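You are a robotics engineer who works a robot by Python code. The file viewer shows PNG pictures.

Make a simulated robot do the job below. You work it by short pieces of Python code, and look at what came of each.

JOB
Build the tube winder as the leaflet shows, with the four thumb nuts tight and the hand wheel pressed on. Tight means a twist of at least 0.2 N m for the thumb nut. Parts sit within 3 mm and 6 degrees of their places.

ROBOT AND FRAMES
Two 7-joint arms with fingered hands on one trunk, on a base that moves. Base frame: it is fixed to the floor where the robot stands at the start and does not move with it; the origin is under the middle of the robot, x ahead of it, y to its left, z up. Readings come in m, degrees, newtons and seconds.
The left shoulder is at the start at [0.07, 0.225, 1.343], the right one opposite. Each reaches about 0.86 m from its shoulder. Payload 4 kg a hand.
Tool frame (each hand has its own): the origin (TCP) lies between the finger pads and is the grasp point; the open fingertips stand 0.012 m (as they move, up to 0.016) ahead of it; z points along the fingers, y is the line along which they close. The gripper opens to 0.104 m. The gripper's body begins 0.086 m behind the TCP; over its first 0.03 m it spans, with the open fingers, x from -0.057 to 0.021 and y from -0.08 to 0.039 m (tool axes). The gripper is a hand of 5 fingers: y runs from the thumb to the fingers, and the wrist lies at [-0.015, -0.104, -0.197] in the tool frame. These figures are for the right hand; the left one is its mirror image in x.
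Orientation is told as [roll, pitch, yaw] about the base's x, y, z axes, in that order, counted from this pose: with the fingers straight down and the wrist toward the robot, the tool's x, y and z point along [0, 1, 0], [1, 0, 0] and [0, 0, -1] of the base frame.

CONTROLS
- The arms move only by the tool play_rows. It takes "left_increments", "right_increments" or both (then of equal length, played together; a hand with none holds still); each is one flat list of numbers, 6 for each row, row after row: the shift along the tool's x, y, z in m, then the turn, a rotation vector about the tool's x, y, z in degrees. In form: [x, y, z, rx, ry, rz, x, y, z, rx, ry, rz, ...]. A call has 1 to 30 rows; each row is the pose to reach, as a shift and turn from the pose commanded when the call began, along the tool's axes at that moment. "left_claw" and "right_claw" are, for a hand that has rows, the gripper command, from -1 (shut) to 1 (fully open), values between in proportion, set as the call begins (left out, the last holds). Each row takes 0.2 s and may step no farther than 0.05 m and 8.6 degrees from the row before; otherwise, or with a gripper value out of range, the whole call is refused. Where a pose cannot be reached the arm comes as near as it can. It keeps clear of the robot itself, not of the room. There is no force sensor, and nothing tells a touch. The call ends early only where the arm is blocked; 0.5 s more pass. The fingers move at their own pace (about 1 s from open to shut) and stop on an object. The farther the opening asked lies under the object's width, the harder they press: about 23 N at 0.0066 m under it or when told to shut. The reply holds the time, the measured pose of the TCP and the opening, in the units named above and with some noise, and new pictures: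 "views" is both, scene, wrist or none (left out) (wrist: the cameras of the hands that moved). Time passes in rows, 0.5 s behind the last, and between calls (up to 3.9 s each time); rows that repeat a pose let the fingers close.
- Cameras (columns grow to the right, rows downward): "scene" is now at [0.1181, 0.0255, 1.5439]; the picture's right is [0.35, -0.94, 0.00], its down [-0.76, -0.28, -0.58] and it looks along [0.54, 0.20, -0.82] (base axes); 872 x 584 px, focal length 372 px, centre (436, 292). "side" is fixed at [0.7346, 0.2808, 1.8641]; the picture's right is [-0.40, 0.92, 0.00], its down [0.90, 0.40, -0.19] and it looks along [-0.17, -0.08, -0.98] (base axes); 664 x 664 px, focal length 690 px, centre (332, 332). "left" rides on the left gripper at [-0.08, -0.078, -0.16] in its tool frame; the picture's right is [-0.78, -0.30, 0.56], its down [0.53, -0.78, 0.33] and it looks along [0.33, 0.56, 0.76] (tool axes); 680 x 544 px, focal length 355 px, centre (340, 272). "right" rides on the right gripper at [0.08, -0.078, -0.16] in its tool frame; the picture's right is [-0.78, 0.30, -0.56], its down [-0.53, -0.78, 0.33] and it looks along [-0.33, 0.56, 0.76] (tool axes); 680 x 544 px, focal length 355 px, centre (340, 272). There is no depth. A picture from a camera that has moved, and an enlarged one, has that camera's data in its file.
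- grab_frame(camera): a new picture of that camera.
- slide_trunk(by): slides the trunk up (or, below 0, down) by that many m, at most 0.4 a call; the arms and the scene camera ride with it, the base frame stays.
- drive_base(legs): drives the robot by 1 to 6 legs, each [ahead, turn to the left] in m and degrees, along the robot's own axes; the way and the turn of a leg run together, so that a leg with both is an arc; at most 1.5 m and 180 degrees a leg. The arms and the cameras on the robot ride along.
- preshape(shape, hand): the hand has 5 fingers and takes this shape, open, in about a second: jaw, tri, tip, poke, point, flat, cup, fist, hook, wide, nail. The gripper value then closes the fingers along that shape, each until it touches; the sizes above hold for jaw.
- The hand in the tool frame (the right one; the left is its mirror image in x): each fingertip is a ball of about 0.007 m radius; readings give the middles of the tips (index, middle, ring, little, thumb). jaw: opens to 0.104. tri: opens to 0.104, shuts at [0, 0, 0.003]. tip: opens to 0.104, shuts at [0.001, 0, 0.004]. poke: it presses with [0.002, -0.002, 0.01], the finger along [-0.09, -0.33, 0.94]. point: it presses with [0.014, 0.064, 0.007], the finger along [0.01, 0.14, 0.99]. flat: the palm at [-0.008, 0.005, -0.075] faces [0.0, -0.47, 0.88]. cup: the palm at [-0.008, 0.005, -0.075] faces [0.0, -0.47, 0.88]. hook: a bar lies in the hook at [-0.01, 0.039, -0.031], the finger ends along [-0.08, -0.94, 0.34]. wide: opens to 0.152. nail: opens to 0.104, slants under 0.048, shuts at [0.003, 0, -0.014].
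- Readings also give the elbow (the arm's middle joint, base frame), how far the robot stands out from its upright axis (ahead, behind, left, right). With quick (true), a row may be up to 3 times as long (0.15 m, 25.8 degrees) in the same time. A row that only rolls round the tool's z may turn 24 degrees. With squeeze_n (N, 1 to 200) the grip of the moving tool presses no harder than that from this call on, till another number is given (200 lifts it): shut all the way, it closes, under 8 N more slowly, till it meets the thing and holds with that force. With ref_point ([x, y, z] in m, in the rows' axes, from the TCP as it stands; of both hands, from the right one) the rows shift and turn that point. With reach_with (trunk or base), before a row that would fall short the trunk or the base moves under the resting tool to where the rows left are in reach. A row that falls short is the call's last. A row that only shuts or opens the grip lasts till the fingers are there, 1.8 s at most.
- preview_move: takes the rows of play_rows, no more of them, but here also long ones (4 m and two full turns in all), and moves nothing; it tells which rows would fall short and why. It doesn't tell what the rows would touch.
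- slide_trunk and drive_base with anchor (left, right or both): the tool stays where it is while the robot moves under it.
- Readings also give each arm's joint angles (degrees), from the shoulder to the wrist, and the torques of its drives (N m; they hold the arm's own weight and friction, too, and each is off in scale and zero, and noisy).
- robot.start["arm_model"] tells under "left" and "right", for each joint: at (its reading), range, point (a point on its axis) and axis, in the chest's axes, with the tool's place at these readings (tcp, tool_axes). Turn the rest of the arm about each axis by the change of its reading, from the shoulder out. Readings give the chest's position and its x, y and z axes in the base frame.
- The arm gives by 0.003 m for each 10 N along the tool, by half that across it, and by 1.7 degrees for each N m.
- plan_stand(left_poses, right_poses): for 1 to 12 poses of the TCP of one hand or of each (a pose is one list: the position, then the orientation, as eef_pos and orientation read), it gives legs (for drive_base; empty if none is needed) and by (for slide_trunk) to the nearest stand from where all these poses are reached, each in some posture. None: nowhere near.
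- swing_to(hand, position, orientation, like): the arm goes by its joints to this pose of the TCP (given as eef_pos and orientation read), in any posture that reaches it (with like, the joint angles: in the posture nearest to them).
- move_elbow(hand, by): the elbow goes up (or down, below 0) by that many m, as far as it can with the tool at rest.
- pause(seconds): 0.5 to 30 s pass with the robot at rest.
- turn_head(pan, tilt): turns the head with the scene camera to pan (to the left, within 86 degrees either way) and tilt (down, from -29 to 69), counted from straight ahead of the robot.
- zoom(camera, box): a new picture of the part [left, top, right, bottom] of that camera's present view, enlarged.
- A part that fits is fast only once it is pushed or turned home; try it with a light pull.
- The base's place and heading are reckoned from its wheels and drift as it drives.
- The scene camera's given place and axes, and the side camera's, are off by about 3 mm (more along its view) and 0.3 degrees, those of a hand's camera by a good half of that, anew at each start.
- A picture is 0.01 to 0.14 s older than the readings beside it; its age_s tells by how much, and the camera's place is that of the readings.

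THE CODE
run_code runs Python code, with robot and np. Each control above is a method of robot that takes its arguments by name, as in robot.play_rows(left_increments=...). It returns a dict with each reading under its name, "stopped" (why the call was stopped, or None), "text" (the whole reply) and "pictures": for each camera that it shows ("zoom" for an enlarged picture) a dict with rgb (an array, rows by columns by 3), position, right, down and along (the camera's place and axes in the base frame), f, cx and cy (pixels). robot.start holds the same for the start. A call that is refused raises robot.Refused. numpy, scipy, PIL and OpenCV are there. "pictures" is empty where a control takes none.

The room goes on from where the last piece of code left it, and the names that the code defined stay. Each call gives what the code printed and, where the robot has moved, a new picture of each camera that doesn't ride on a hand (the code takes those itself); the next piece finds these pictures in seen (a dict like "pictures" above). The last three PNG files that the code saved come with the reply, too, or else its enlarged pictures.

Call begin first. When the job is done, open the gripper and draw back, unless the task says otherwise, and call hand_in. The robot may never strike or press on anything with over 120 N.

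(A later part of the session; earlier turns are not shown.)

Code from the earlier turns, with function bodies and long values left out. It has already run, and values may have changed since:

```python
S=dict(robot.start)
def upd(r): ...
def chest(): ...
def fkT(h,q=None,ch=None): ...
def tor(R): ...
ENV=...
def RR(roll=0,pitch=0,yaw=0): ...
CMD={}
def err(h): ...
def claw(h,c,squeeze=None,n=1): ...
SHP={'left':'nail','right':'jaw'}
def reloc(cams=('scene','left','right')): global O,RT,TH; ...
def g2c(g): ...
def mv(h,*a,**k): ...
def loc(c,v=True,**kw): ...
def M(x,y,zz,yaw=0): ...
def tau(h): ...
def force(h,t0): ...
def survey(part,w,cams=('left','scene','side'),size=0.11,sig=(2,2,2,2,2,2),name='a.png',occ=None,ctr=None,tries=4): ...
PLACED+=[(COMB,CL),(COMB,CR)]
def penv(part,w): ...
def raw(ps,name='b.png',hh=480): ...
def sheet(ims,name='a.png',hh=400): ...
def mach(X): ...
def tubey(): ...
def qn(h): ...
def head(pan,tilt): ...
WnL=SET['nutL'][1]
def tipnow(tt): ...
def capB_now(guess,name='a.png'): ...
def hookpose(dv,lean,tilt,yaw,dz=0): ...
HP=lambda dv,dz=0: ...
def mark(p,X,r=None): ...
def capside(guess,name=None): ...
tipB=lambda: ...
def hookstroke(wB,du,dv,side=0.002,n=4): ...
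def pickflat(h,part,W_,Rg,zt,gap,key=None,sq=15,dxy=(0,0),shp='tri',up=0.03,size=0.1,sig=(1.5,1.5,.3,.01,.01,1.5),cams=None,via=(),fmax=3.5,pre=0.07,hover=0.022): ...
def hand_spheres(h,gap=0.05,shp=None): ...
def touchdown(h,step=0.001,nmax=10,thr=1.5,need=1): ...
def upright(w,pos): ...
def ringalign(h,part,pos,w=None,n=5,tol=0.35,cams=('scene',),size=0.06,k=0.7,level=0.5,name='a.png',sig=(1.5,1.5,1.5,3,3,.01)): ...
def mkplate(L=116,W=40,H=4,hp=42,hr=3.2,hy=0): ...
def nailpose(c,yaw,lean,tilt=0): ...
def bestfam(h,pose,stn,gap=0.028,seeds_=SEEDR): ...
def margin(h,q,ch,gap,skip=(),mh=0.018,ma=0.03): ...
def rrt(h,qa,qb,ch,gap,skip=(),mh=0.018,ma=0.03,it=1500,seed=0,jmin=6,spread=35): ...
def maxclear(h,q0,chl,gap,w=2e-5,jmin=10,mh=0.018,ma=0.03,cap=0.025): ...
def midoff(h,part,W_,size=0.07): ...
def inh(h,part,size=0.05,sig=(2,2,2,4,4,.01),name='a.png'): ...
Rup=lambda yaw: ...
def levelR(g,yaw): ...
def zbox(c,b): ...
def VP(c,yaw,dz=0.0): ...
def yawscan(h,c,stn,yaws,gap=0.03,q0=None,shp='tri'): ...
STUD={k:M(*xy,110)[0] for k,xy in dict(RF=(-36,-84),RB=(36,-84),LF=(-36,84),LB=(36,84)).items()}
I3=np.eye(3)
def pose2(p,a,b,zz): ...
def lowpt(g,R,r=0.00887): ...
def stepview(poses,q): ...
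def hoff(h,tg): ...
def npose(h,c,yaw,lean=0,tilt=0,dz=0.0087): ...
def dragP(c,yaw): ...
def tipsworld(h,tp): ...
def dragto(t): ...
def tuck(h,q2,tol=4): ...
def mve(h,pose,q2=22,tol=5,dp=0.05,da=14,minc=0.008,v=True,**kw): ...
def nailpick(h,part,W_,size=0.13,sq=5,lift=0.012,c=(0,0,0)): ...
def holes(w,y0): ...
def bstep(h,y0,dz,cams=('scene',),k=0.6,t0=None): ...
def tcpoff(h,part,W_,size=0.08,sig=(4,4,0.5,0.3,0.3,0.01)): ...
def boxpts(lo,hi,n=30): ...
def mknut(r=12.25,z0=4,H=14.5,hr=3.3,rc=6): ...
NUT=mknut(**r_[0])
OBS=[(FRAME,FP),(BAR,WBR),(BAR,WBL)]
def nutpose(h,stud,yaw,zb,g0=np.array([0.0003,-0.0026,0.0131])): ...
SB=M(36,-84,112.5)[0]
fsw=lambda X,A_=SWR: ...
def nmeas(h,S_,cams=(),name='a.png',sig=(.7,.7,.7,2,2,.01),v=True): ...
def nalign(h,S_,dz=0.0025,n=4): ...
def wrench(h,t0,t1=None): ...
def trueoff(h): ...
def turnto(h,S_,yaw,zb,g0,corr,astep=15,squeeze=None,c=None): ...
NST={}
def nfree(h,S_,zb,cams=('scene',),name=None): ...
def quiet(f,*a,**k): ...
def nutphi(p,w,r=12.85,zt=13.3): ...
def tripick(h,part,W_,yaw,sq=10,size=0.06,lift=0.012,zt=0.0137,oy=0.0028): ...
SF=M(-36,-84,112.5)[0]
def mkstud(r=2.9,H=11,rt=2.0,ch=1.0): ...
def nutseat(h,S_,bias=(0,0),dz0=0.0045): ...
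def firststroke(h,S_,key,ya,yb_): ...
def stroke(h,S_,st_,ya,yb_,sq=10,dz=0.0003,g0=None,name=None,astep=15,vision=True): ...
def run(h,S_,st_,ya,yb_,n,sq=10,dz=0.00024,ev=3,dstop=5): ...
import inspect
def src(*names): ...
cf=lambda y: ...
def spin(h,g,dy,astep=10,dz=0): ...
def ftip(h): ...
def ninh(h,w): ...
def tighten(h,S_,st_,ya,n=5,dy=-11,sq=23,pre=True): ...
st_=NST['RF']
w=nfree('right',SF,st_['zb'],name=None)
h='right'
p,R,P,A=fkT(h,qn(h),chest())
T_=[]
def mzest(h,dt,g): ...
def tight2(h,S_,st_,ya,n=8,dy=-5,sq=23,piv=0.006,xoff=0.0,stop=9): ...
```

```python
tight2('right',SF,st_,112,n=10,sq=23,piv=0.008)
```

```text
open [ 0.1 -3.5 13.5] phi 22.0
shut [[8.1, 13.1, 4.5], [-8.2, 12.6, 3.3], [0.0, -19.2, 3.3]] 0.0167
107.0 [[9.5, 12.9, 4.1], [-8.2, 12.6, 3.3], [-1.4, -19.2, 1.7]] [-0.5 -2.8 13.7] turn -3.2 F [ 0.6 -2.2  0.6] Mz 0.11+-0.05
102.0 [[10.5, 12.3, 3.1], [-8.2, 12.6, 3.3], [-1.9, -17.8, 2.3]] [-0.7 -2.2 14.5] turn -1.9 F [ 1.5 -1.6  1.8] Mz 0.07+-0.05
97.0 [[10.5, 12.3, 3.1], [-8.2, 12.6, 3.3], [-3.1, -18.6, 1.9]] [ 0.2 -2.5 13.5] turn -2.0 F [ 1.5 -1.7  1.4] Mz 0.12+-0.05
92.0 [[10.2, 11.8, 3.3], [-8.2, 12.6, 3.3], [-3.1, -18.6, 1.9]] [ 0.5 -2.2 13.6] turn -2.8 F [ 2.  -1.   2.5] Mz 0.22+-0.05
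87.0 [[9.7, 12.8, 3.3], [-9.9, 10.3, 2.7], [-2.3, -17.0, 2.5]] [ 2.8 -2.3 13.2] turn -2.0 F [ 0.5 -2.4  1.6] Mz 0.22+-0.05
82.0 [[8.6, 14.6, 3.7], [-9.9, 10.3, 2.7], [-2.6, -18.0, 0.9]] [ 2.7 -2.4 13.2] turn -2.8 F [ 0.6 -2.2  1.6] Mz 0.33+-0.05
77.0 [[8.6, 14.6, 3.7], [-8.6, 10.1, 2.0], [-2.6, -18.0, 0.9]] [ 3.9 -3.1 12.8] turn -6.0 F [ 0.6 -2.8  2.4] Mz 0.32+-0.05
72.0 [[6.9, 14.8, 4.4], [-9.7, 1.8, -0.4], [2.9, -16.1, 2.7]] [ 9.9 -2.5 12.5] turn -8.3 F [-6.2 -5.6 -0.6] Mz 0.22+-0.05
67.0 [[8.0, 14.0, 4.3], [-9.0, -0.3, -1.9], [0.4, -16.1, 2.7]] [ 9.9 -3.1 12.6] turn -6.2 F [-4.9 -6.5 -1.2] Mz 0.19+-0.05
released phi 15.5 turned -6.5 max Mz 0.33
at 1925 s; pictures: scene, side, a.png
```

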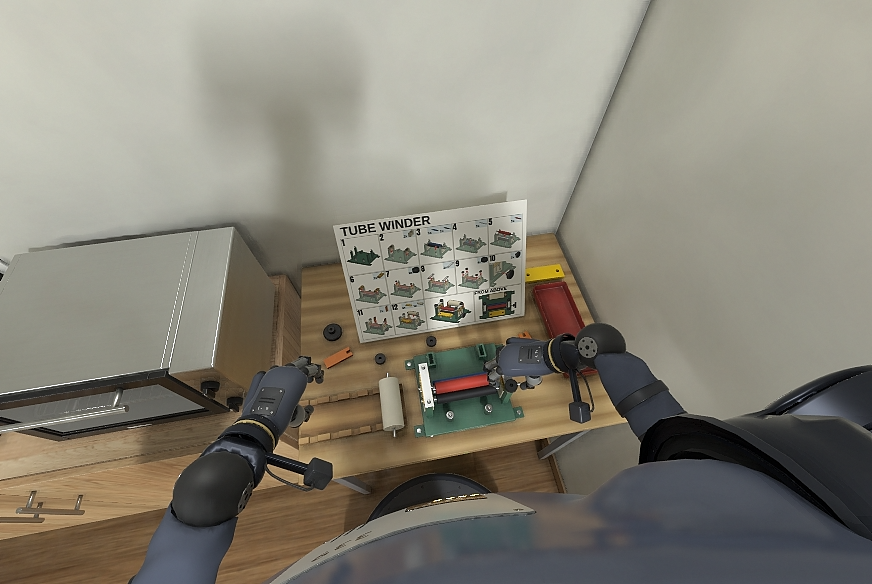

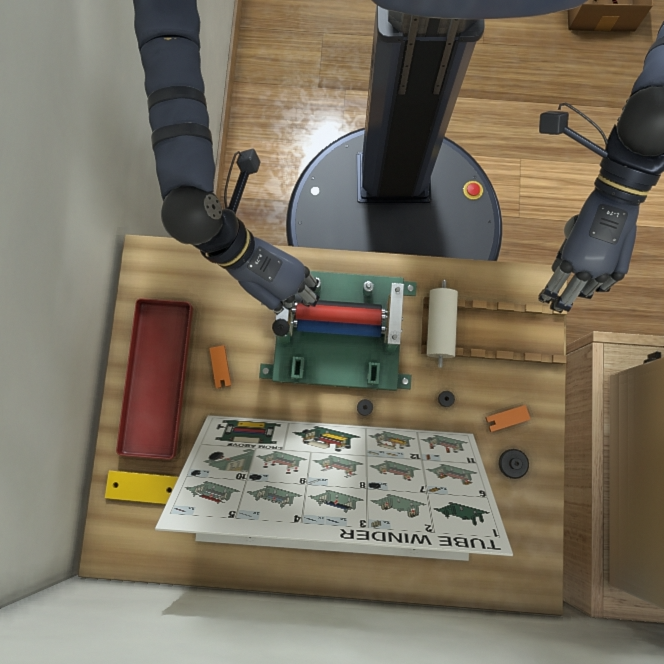

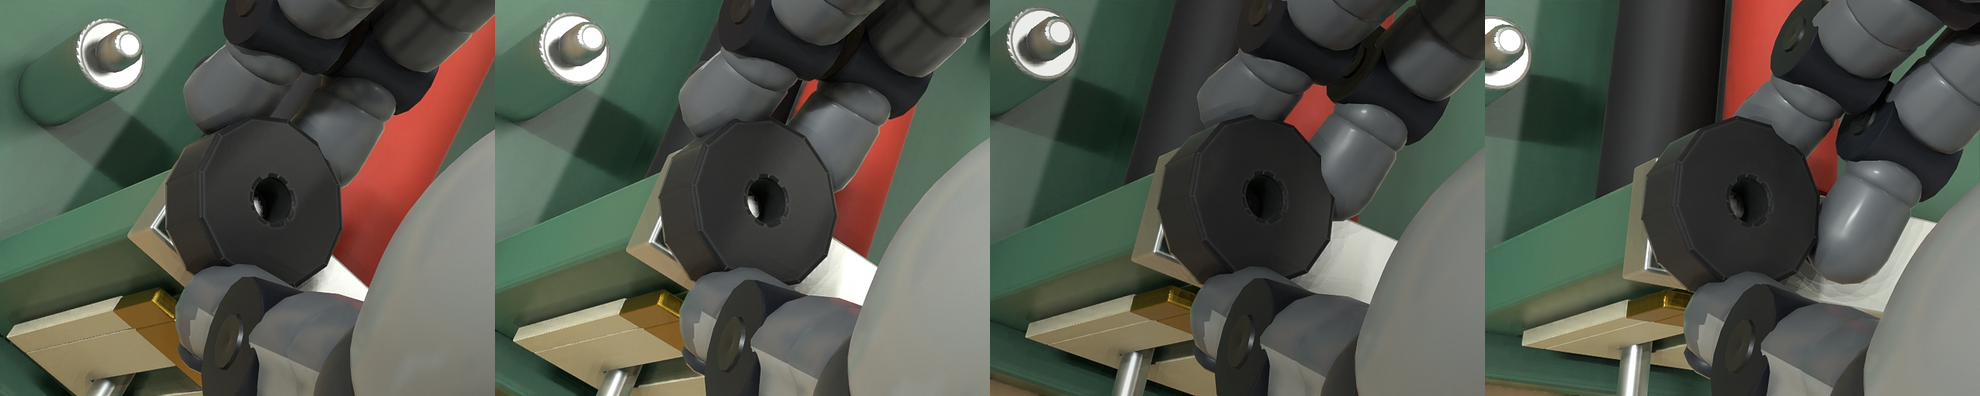

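```python
h='right'
WNRF=(np.r_[SF[:2],M(0,0,103.7)[0][2]],I3)
print([ (type(a).__name__) for a,b in PLACED][-3:], len(PLACED));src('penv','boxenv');print(OBS if len(str(OBS))<600 else (type(OBS),len(OBS)))
stF=NST['RF'];cf=lambda y:0.5*(stF['ca']+stF['cb'])*[1,1,0]
turnto(h,SF,67,stF['zb'],stF['g0'],cf)
mv(h,d=[0,0,0.022],free=False,check=False,v=False)
st_=NST['RB'];st_['ca']=np.array([-0.001,0.001,0]);st_['cb']=np.array([-0.001,0.001,0])
P_=nutpose(h,SB,67,103.7+22,st_['g0']);mve(h,(P_[0]+[0.001,-0.001,0],P_[1]),q2=16,tol=3,minc=0.002)
print(trueoff(h)*1000);g=ninh(h,st_['w']);print(g*1000,nutphi(ninh.p,ninh.w));raw([ninh.p],'a.png')
```

```text
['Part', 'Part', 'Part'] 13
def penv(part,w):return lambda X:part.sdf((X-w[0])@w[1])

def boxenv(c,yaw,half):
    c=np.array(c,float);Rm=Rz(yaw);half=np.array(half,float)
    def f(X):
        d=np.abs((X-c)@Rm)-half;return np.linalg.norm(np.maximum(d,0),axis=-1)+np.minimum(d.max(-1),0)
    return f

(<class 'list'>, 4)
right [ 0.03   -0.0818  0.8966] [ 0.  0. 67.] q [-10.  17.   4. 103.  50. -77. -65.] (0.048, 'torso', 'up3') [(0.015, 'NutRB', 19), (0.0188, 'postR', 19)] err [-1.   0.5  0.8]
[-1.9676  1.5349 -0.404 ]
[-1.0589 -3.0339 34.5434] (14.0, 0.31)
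at 1930 s; pictures: scene, side, a.png
```

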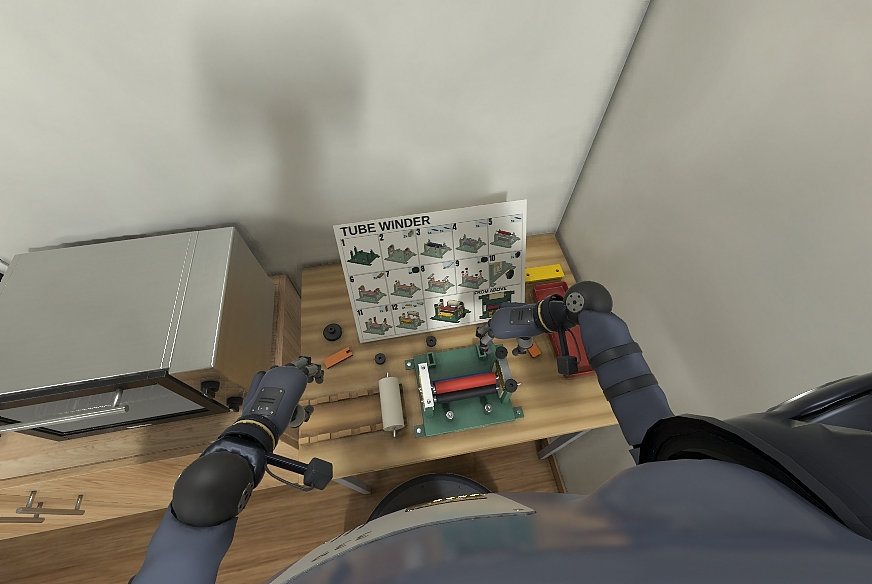

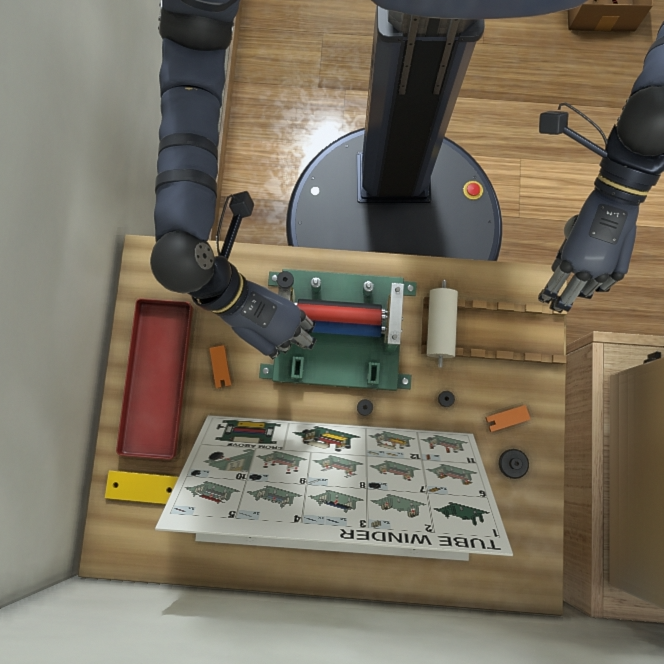

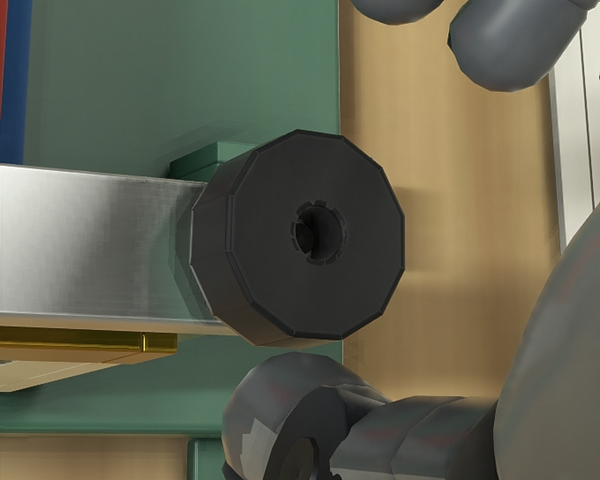

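```python
PLACED.append((NUT,WNRF));ENV['NutRF']=penv(NUT,WNRF)
st_=NST['RB'];st_['ca']=np.array([-0.002,0.0015,0]);st_['cb']=np.array([-0.002,0.0015,0]);st_['zb']=M(0,0,103.7)[0][2];st_['w']=(np.r_[SB[:2],st_['zb']],I3)
mv(h,d=[0.001,-0.0005,-0.0215],free=False,check=False,v=False,step=0.008)
tight2('right',SB,st_,112,n=9,sq=21,piv=0.006)
```

```text
open [-0.8 -3.3 12.6] phi 13.9
shut [[9.1, 11.9, 3.8], [-8.8, 13.3, 3.9], [0.3, -19.2, 2.0]] 0.0176
107.0 [[9.1, 11.9, 3.8], [-8.8, 13.3, 3.9], [-1.5, -18.9, 3.1]] [-0.8 -3.3 12.2] turn -0.7 F [1.7 0.4 0.2] Mz 0.05+-0.05
102.0 [[9.1, 11.1, 2.6], [-10.7, 13.1, 2.9], [-2.4, -19.1, 3.5]] [-0.5 -3.2 11.6] turn -0.9 F [ 2.8 -0.6  2.4] Mz 0.05+-0.05
97.0 [[9.1, 11.1, 2.6], [-10.7, 13.1, 2.9], [-2.9, -17.9, 2.0]] [-1.1 -2.9 12.2] turn -1.6 F [ 4.3 -1.   2.3] Mz 0.10+-0.05
92.0 [[9.1, 11.1, 2.6], [-10.7, 13.1, 2.9], [-1.5, -19.5, 2.5]] [-0.9 -2.7 12.6] turn -6.8 F [ 4.  -2.7  1.2] Mz 0.15+-0.05
87.0 [[10.2, 11.8, 3.6], [-10.7, 13.1, 2.9], [-1.4, -17.8, 2.6]] [-0.7 -2.4 12.8] turn -12.3 F [ 3.8 -2.2  1.6] Mz 0.15+-0.05
82.0 [[10.2, 11.8, 3.6], [-10.7, 13.1, 2.9], [-0.6, -17.6, 2.3]] [-0.2 -2.4 12.7] turn -16.8 F [ 4.  -0.7  0.9] Mz 0.12+-0.05
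77.0 [[10.1, 13.7, 4.3], [-10.2, 11.1, 3.3], [-1.1, -17.5, 3.1]] [ 1.2 -2.8 12.5] turn -17.3 F [ 2.3 -1.1  0.9] Mz 0.12+-0.05
72.0 [[8.6, 12.2, 3.6], [-10.2, 11.1, 3.3], [-1.2, -18.7, 3.1]] [ 2.8 -3.7 11.4] turn -17.7 F [ 2.1 -1.8  1. ] Mz 0.15+-0.05
67.0 [[8.9, 12.5, 4.1], [-10.0, 7.9, 2.0], [-0.5, -18.4, 3.0]] [ 3.9 -3.4 11.9] turn -18.3 F [ 0.5 -2.6  0.7] Mz 0.17+-0.05
released phi 26.7 turned -17.2 max Mz 0.17
at 1948 s; pictures: scene, side, a.png
```

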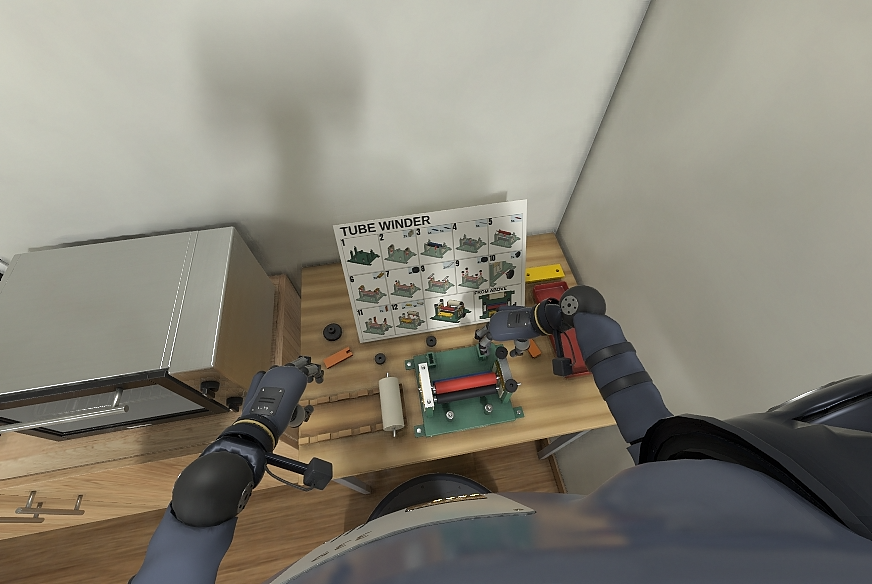

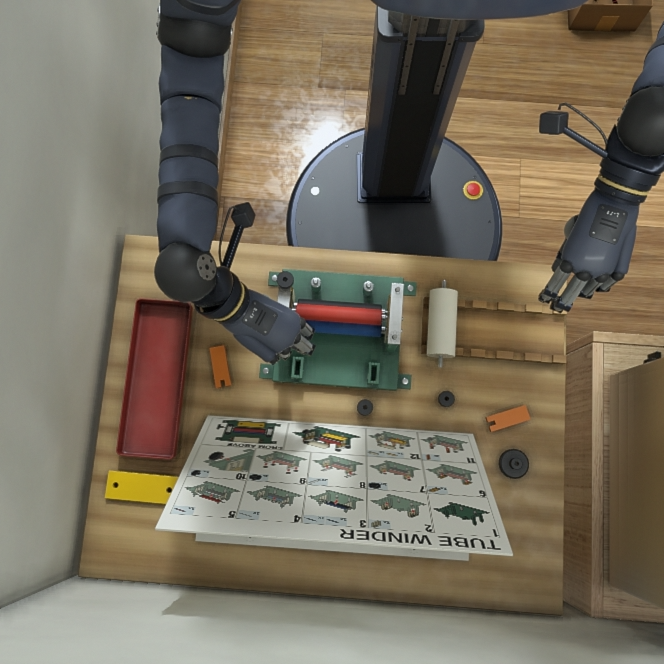

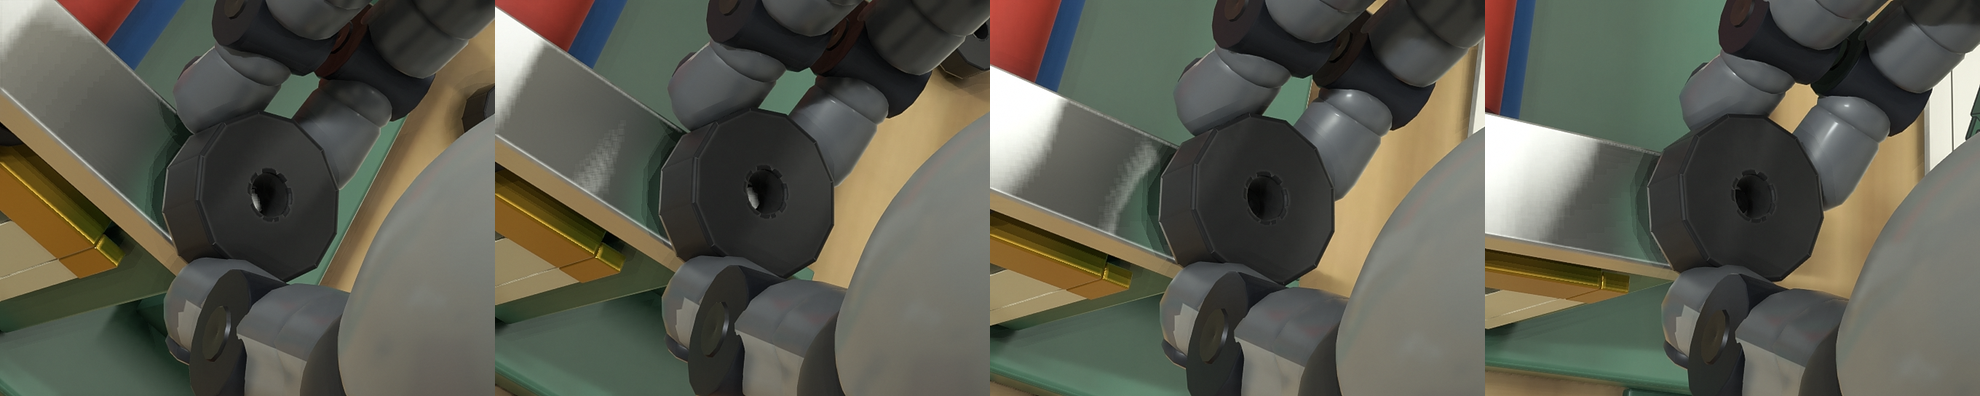

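```python
def recentre(h,st_,dz=0,xoff=0):
    loc(h,v=False);g=ninh(h,st_['w']);d=CMD[h][1]@(g-st_['g0']-[xoff,0,dz])
    if np.linalg.norm(d)>0.0005:mv(h,d=list(d),free=False,check=False,v=False)
h='right';st_=NST['RB'];recentre(h,st_)
mv(h,d=[0,0,0.0005],free=False,check=False,v=False)
t0=tau(h);print(claw(h,-1,squeeze=10,n=3),ftip(h));z0=None
for i in range(9):
    mv(h,d=[0,0,0.001],free=False,check=False,v=False);F,mz,sd=mzest(h,np.array(tau(h))-t0,st_['g0']);g=ninh(h,st_['w'])
    print(i+1,'F tool',F.round(1),np.round(force(h,t0),1),'err',err(h)[0],'nut z',(g*1000).round(1),ftip(h))
    if g[2]>0.017:break
claw(h,g2c(0.04),n=2);print(np.round(force(h,t0),1))
```

```text
0.0148 [[9.4, 11.4, 5.3], [-8.4, 11.2, 3.6], [-0.3, -21.3, 3.0]]
1 F tool [0.3 1.4 1.2] [ 1.5  1.4 -1.3] err [ 0.2  2.2 -0.5] nut z [ 0.9 -4.  13.4] [[9.4, 11.4, 5.3], [-8.4, 11.2, 3.6], [-0.3, -21.3, 3.0]]
2 F tool [0.8 1.4 3.4] [ 1.3  3.9 -3.1] err [-0.3  0.6 -2.3] nut z [ 0.7 -3.6 13.8] [[9.4, 11.4, 5.3], [-8.8, 12.9, 3.9], [1.3, -20.0, 3.0]]
3 F tool [0.8 1.2 4.2] [ 0.7  1.9 -4.2] err [-0.2  0.6 -3.1] nut z [ 0.7 -3.6 13.9] [[9.4, 11.4, 5.3], [-8.8, 12.9, 3.9], [1.3, -20.0, 3.0]]
4 F tool [0.7 0.7 6.5] [ 0.4  2.9 -6.2] err [-0.1  0.7 -3.8] nut z [ 0.  -3.  15.7] [[9.4, 11.4, 5.3], [-8.8, 12.9, 3.9], [-0.3, -21.4, 3.2]]
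5 F tool [1.  1.8 7.3] [ 0.3  4.8 -6.7] err [-0.7  1.1 -3.8] nut z [ 0.2 -2.8 16. ] [[9.4, 11.4, 5.3], [-8.8, 12.9, 3.9], [1.3, -19.8, 3.3]]
6 F tool [0.9 1.3 8.9] [-1.8  3.3 -8.2] err [-0.7  1.1 -4.5] nut z [ 1.  -3.7 14.8] [[9.4, 11.4, 5.3], [-8.8, 12.9, 3.9], [1.4, -21.0, 3.0]]
7 F tool [ 0.9  1.2 11.2] [ -0.8   4.  -10.7] err [-1.3  1.6 -4.2] nut z [ 0.7 -3.4 16.3] [[9.4, 11.4, 5.3], [-8.8, 12.9, 3.9], [1.4, -21.0, 3.0]]
8 F tool [ 0.4  1.5 10.1] [-0.4  3.6 -9.6] err [-1.8  1.3 -3.9] nut z [ 0.3 -3.5 18. ] [[9.4, 11.4, 5.3], [-8.8, 12.9, 3.9], [1.3, -19.7, 2.7]]
[ 2.2  0.  -0.1]
at 1957 s; pictures: scene, side, 6866_zoom.png, 6870_zoom.png, 6874_zoom.png
```

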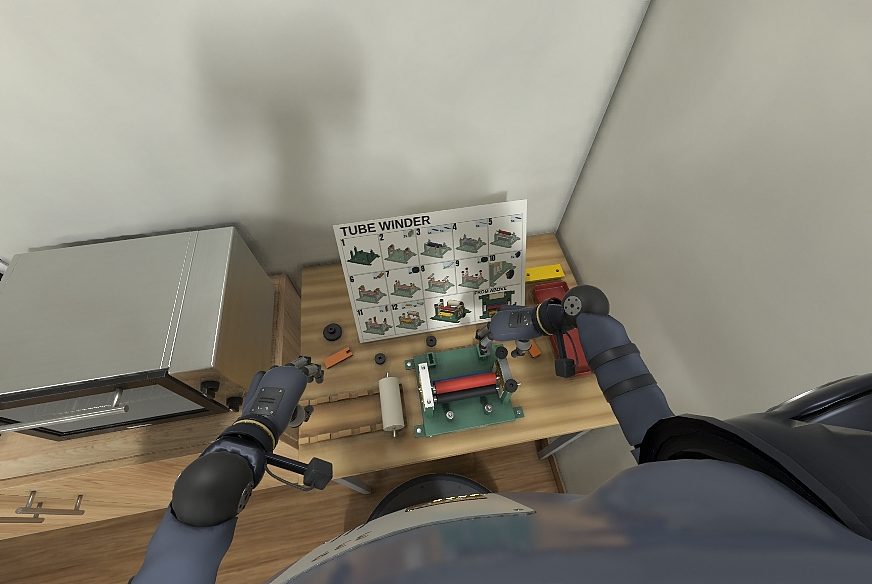

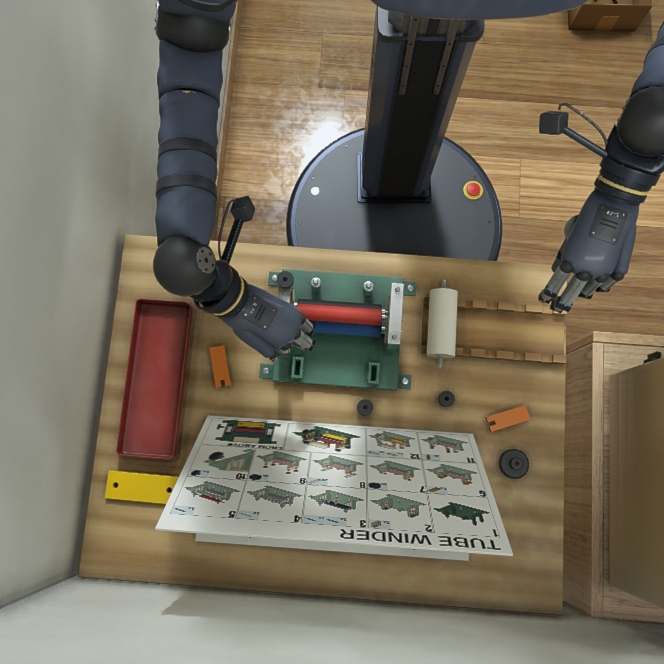

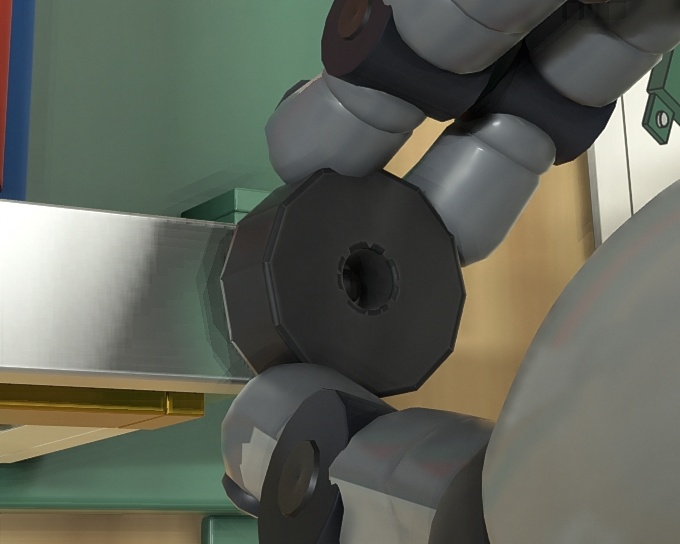

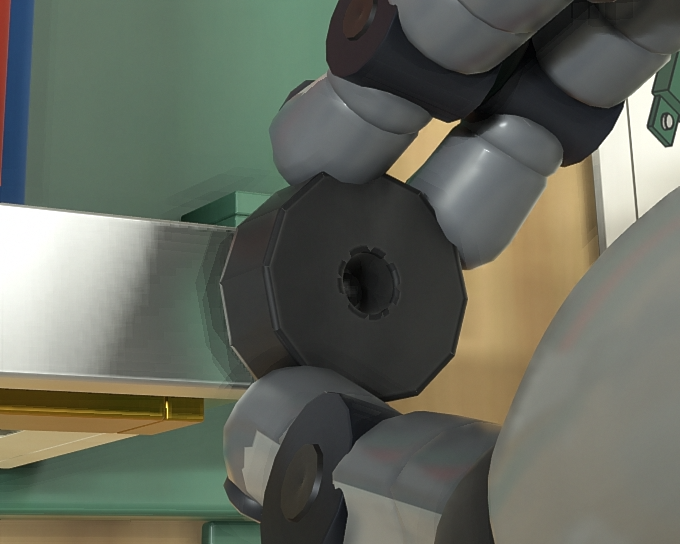

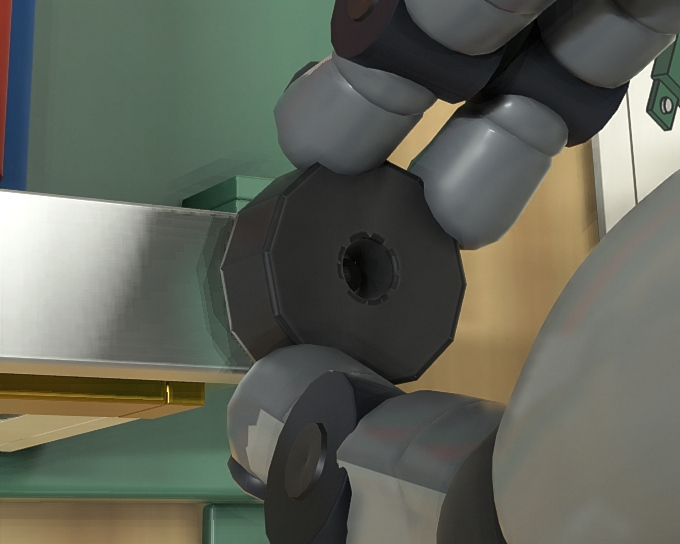

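```python
recentre(h,st_)
tight2('right',SB,st_,108,n=9,sq=200,piv=0.005)
```

```text
open [-0.6 -3.  12.6] phi 26.9
shut [[9.3, 11.9, 2.9], [-9.8, 13.2, 3.6], [1.7, -18.9, 3.0]] 0.0176
103.0 [[7.7, 10.9, 3.6], [-9.8, 13.2, 3.6], [-0.6, -18.9, 2.5]] [-0.8 -3.4 12.5] turn 0.4 F [ 3.  -1.   0.7] Mz -0.03+-0.05
98.0 [[9.0, 10.1, 2.8], [-10.4, 13.3, 3.9], [-0.5, -18.1, 3.0]] [-0.9 -2.8 12.8] turn 1.6 F [ 3.9 -1.3  1. ] Mz -0.09+-0.05
93.0 [[9.0, 10.1, 2.8], [-10.4, 13.3, 3.9], [-3.4, -18.1, 1.9]] [-1.3 -2.5 12.6] turn 1.1 F [ 3.4 -0.4  1.2] Mz 0.08+-0.05
88.0 [[9.0, 10.1, 2.8], [-10.4, 13.3, 3.9], [-3.4, -18.1, 1.9]] [-1.2 -2.5 12.5] turn 1.1 F [ 3.7 -1.   2.1] Mz 0.20+-0.05
83.0 [[9.0, 10.1, 2.8], [-10.4, 13.3, 3.9], [-3.1, -18.3, 2.2]] [-1.  -3.  11.5] turn -3.2 F [ 4.5 -0.4  2.6] Mz 0.20+-0.05
78.0 [[7.8, 12.4, 3.7], [-10.4, 13.3, 3.9], [-2.6, -17.8, 3.1]] [-1.5 -2.2 13.4] turn -10.3 F [ 5.  -0.8  3.4] Mz 0.18+-0.05
73.0 [[8.8, 11.5, 4.3], [-10.2, 12.4, 3.1], [-2.6, -17.8, 3.1]] [-1.1 -2.5 13.1] turn -15.3 F [ 4.6 -1.6  3.2] Mz 0.22+-0.05
68.0 [[9.2, 12.1, 3.2], [-10.2, 12.4, 3.1], [-1.7, -17.8, 2.9]] [-0.9 -2.6 13.2] turn -19.1 F [ 6.9 -0.2  3. ] Mz 0.31+-0.05
63.0 [[9.2, 12.1, 3.2], [-9.5, 13.1, 4.2], [-0.9, -19.2, 3.3]] [-0.3 -3.5 11.6] turn -21.3 F [ 6.6 -0.7  3.8] Mz 0.33+-0.05
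released phi 5.0 turned -21.9 max Mz 0.33
at 1976 s; pictures: scene, side, a.png
```

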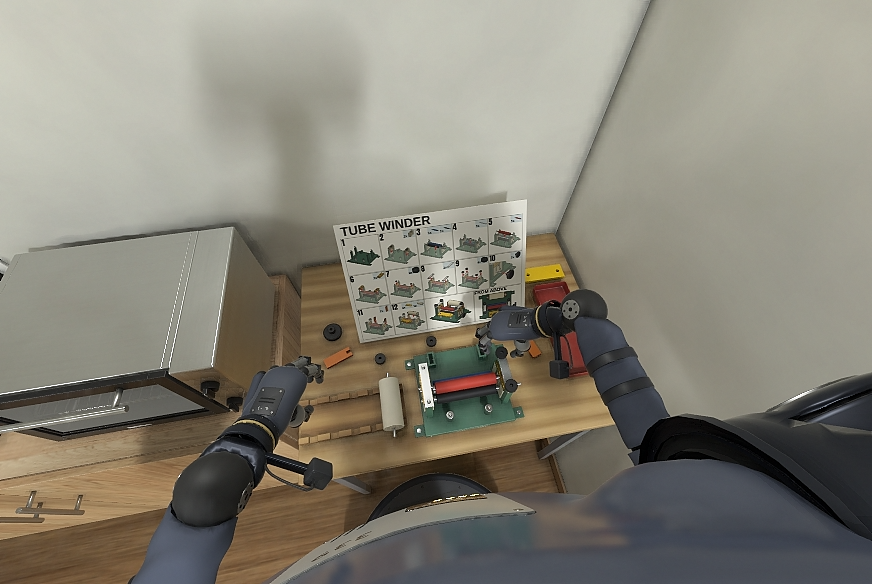

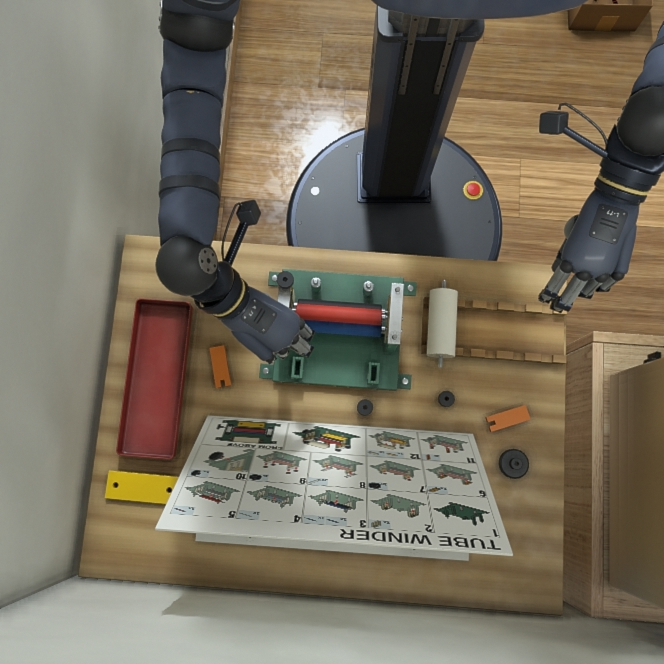

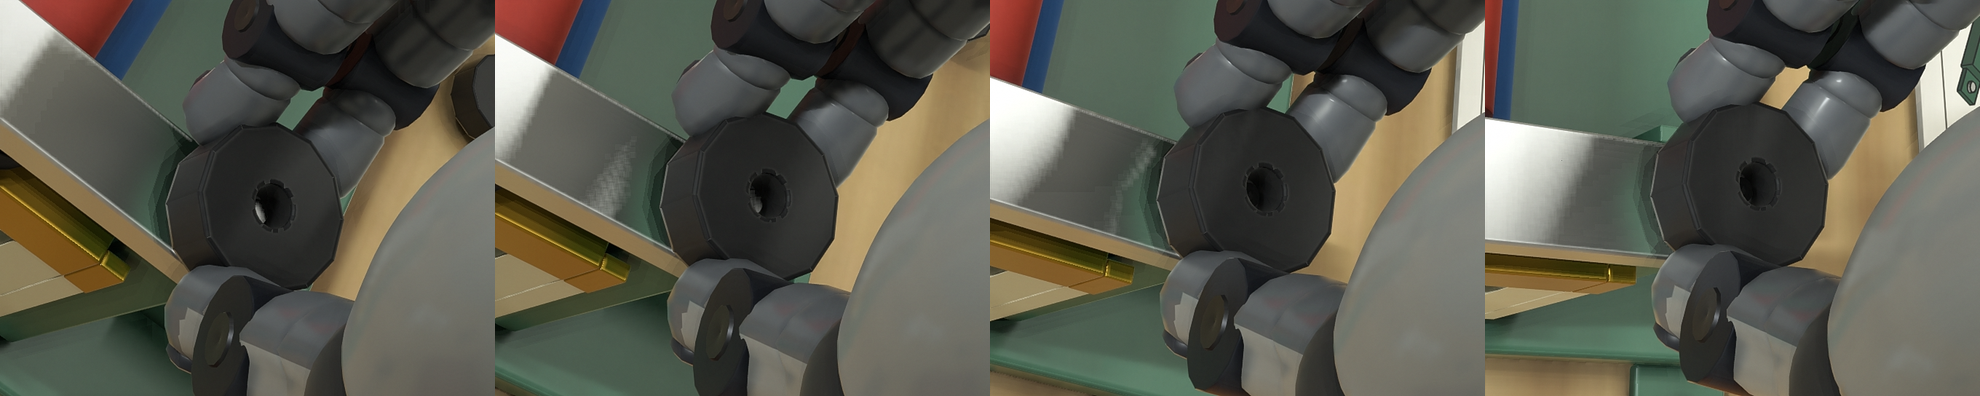

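```python
recentre(h,st_)
tight2('right',SB,st_,108,n=10,sq=200,piv=0.005)
```

```text
open [ 0.2 -3.9 12.5] phi 5.4
shut [[9.1, 12.3, 3.6], [-7.2, 11.2, 2.6], [0.0, -19.6, 3.0]] 0.0148
103.0 [[8.0, 11.7, 2.8], [-9.9, 11.0, 2.7], [-1.8, -18.8, 1.5]] [ 0.8 -4.  11.9] turn 0.3 F [ 0.5 -2.2 -1. ] Mz 0.06+-0.05
98.0 [[8.8, 12.3, 3.4], [-9.9, 11.0, 2.7], [-4.0, -19.5, 1.8]] [ 0.2 -3.6 12.6] turn -0.5 F [ 1.3 -1.7  1.7] Mz 0.12+-0.05
93.0 [[9.1, 11.2, 2.6], [-8.8, 10.3, 2.7], [-3.8, -18.2, 2.2]] [ 0.3 -4.  12. ] turn 0.1 F [ 1.5 -1.7 -0.1] Mz 0.15+-0.05
88.0 [[9.1, 11.2, 2.6], [-9.2, 11.3, 3.3], [-4.1, -19.6, 2.4]] [ 0.2 -3.9 12.2] turn -0.9 F [ 0.3 -1.7  2.6] Mz 0.26+-0.05
83.0 [[9.1, 11.2, 2.6], [-7.2, 10.4, 3.1], [-2.6, -19.3, 2.4]] [ 2.8 -4.7 12.1] turn -1.7 F [-0.6 -1.4  1.6] Mz 0.32+-0.05
78.0 [[10.7, 12.1, 3.9], [-10.6, 7.8, 2.2], [-2.6, -19.3, 2.4]] [ 3.2 -3.9 12.3] turn -3.6 F [-0.9 -2.4  0. ] Mz 0.33+-0.05
73.0 [[8.6, 13.1, 3.9], [-8.4, 7.8, 3.2], [-1.6, -19.1, 1.6]] [ 3.8 -3.8 12.4] turn -9.9 F [-2.3 -2.7 -0.6] Mz 0.41+-0.05
68.0 [[5.7, 13.9, 4.4], [-9.0, 2.2, -0.3], [1.8, -16.4, 1.6]] [ 8.8 -2.6 12.5] turn -9.5 F [-9.1 -6.2 -1.6] Mz 0.35+-0.05
63.0 [[11.5, 14.6, 4.1], [-9.2, 3.0, 0.6], [-0.4, -15.8, 2.3]] [ 9.8 -3.1 12.6] turn -9.0 F [-10.   -6.2  -2.4] Mz 0.12+-0.05
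released phi 26.3 turned -9.1 max Mz 0.41
at 1997 s; pictures: scene, side, a.png
```

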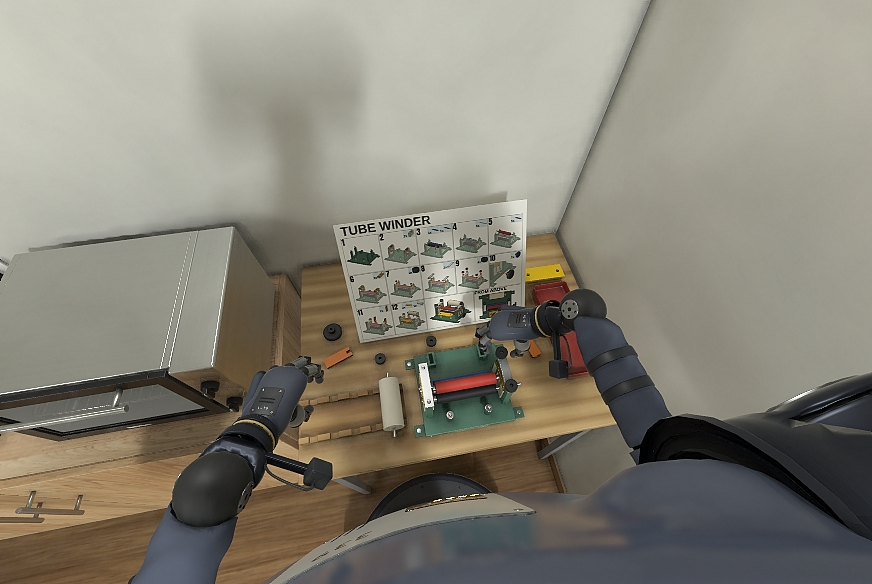

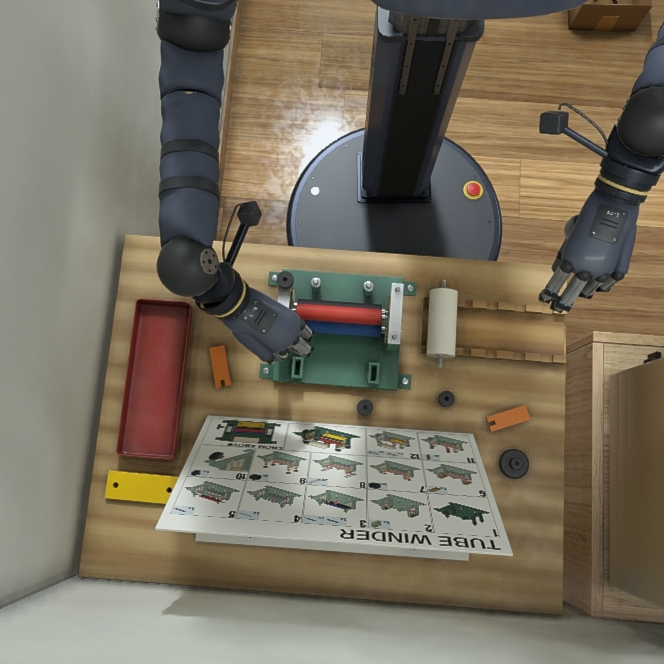

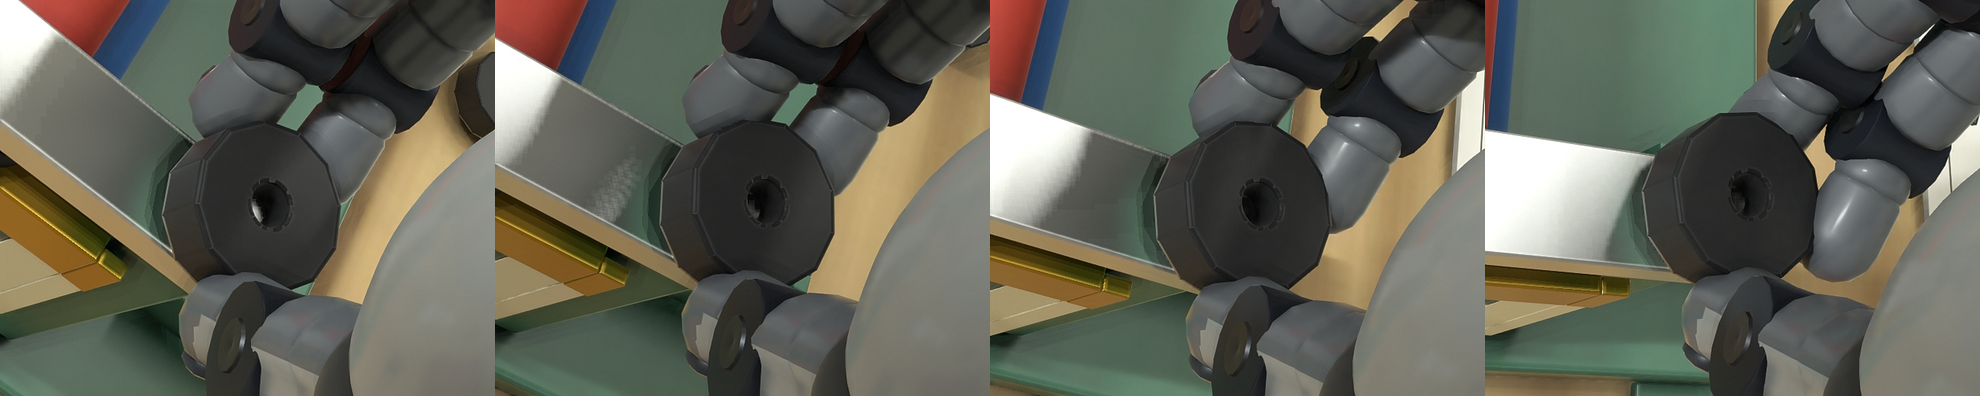

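```python
recentre(h,st_)
mv(h,d=[0,0,0.022],free=False,check=False,v=False)
st_=NST['RF'];st_['ca']=st_['cb']=np.array([-0.0015,0.001,0])
P_=nutpose(h,SF,62,103.7+22,st_['g0']);mve(h,(P_[0]+[0.0015,-0.001,0],P_[1]),q2=19,tol=3,minc=0.002)
recentre(h,st_,dz=0.022);mv(h,d=[0,0,-0.0215],free=False,check=False,v=False,step=0.008)
tight2('right',SF,st_,110,n=9,sq=200,piv=0.004)
```

```text
right [-0.0413 -0.0823  0.8965] [ 0.  0. 62.] q [-25.  17.   5. 114.  49. -70. -61.] (0.05, 'torso', 'up3') [(0.015, 'NutRF', 19), (0.0174, 'postR', 33)] err [-1.  -0.2 -0.5]
open [-1.  -2.6 12.8] phi 14.8
shut [[8.6, 11.9, 3.6], [-9.5, 14.9, 3.1], [-0.2, -17.8, 1.7]] 0.0169
105.0 [[8.6, 11.9, 3.6], [-9.1, 13.2, 4.2], [-0.9, -18.6, 1.9]] [-1.4 -2.8 12.5] turn -1.3 F [ 0.9 -1.8  2.1] Mz 0.08+-0.05
100.0 [[8.7, 10.4, 3.3], [-8.6, 13.6, 4.0], [-3.1, -18.1, 1.9]] [-1.8 -2.8 12.5] turn -1.0 F [ 1.9 -1.3  2.4] Mz 0.15+-0.05
95.0 [[8.7, 10.4, 3.3], [-9.3, 14.1, 4.2], [-4.3, -18.1, 2.1]] [-2.5 -2.2 13. ] turn -1.3 F [ 3.3 -0.6  3.3] Mz 0.14+-0.05
90.0 [[8.6, 13.0, 3.1], [-9.3, 14.1, 4.2], [-4.3, -18.1, 2.1]] [-2.  -2.5 12.6] turn -1.6 F [ 3.  -0.8  0.6] Mz 0.23+-0.05
85.0 [[10.5, 12.3, 4.2], [-9.7, 13.0, 4.3], [-3.3, -17.7, 2.0]] [ 0.2 -2.3 13. ] turn -0.2 F [ 0.9 -1.4  0.9] Mz 0.25+-0.05
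80.0 [[8.1, 12.1, 4.1], [-9.7, 13.0, 4.3], [-3.3, -17.7, 2.0]] [ 0.5 -2.4 13.1] turn -4.3 F [1.1 0.9 3.6] Mz 0.33+-0.05
75.0 [[8.1, 12.1, 4.1], [-9.7, 13.0, 4.3], [-2.2, -17.2, 1.0]] [ 1.5 -2.9 12.2] turn -10.5 F [2.6 1.  2.8] Mz 0.41+-0.05
70.0 [[6.9, 9.8, 2.2], [-9.3, 12.0, 2.3], [15.7, -8.1, -0.4]] [-1.4 -4.4 12.4] turn -9.9 F [6.9 7.7 7.4] Mz 0.13+-0.05
released phi 4.9 turned -9.9 max Mz 0.41
at 2022 s; pictures: scene, side, a.png
```

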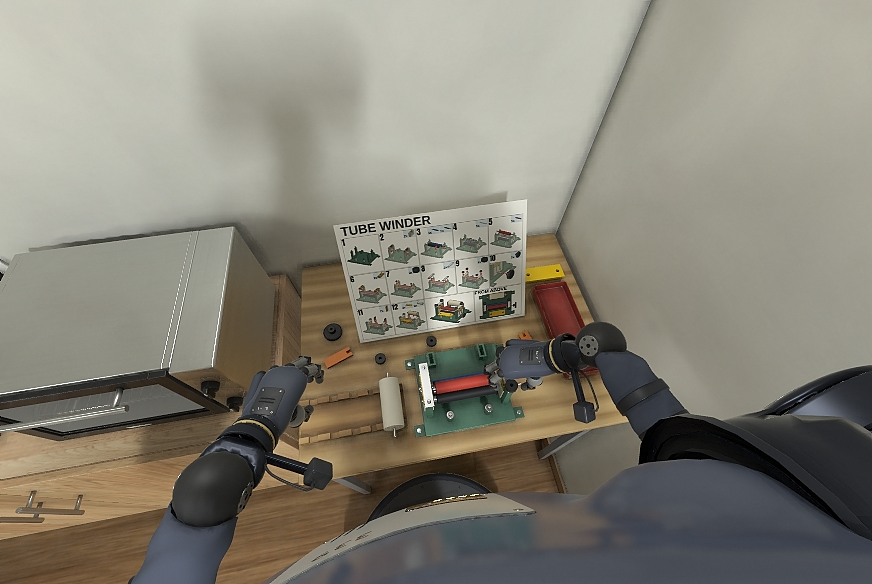

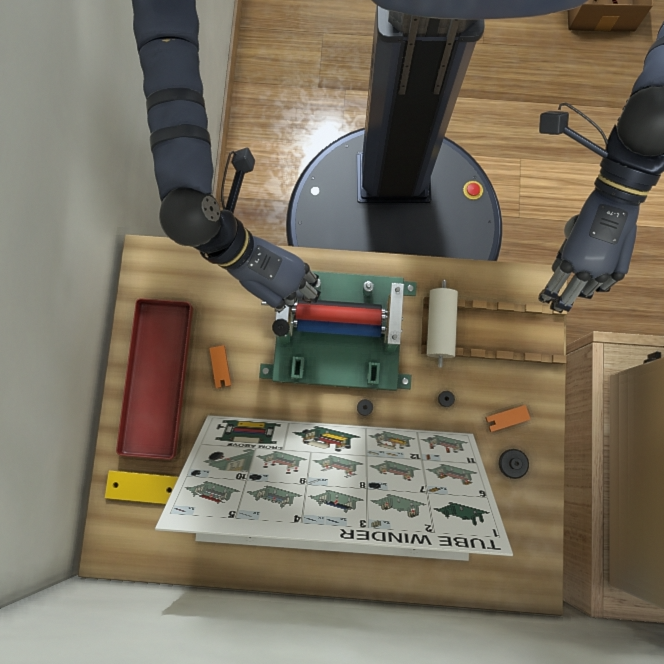

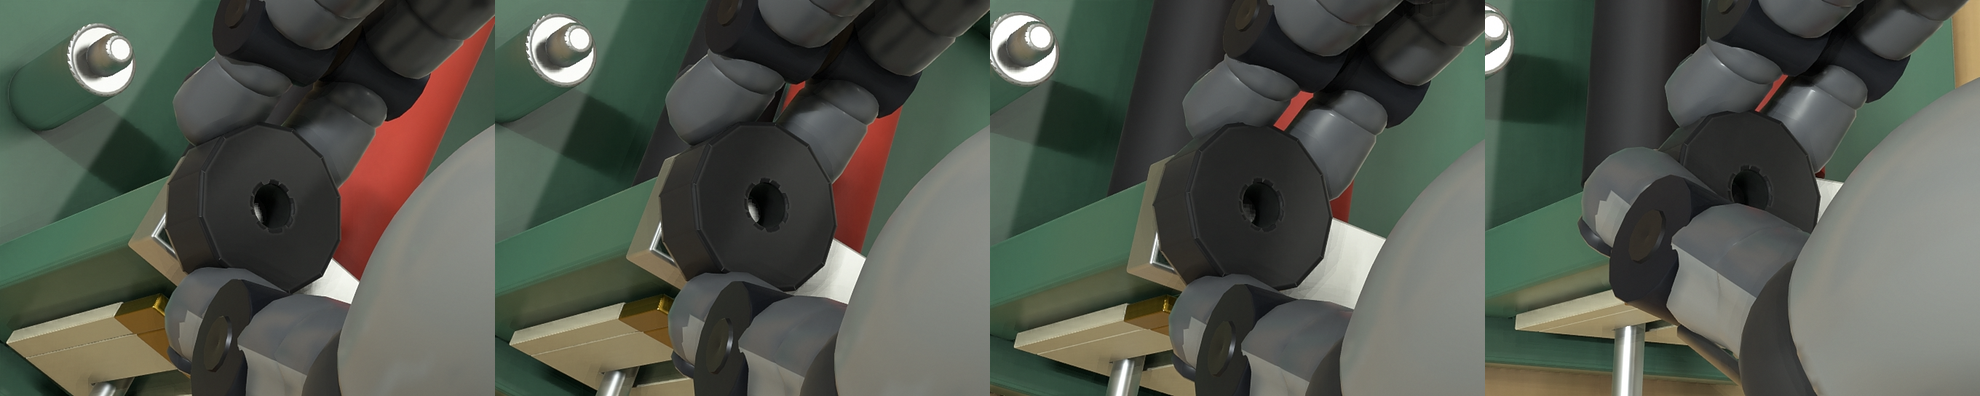

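```python
h='right';recentre(h,st_)
mv(h,d=[0,0,0.03],free=False,check=False,v=False)
mve(h,(np.array([-0.04,-0.17,0.95]),RR(0,0,45)),q2=16,tol=3)
claw(h,g2c(0.04),squeeze=10,n=1)
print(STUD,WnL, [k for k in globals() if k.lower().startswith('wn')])
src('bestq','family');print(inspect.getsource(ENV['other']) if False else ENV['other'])
print(CMD['left'][0],tor(CMD['left'][1]),qn('left').round(),SHP)
WnB=(np.array([0.124,0.051,WnL[0][2]]),I3)
head(-2,58);reloc(('scene',))
WnB=survey(NUT,WnB,cams=('scene','side'),size=0.07,sig=(4,4,.3,.01,.01,.01),name='a.png',occ=[]);WnL=survey(NUT,WnL,cams=('scene','side'),size=0.07,sig=(4,4,.3,.01,.01,.01),name='b.png',occ=[])
```

```text
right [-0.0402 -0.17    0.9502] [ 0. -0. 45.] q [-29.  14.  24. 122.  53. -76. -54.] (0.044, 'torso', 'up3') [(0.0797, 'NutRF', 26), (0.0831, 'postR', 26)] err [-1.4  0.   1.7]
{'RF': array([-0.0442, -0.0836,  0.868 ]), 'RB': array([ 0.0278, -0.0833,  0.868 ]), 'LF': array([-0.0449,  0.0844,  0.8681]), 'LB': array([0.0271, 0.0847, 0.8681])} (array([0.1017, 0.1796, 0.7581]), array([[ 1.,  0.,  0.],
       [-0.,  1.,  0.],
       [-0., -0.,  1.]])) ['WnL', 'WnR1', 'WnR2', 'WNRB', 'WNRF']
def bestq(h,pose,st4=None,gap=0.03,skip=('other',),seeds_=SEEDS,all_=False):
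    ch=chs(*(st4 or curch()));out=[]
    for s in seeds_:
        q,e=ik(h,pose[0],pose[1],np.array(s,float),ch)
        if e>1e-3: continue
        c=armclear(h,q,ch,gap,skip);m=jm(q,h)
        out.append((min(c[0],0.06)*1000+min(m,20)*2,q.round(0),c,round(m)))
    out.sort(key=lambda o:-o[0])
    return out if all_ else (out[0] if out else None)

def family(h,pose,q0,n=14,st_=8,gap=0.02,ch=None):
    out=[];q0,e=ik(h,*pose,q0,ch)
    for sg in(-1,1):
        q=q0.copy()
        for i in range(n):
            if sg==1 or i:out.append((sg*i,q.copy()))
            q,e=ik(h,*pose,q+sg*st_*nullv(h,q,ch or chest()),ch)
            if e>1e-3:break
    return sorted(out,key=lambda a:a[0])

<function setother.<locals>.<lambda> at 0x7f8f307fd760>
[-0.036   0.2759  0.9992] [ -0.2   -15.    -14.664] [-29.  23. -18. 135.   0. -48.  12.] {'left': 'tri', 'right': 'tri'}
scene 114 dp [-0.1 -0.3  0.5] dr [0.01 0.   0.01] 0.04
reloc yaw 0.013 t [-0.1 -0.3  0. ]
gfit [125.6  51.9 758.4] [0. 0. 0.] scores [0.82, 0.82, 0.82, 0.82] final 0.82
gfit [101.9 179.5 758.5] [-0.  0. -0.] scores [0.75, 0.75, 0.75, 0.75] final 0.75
at 2028 s; pictures: scene, side, a.png, b.png
```

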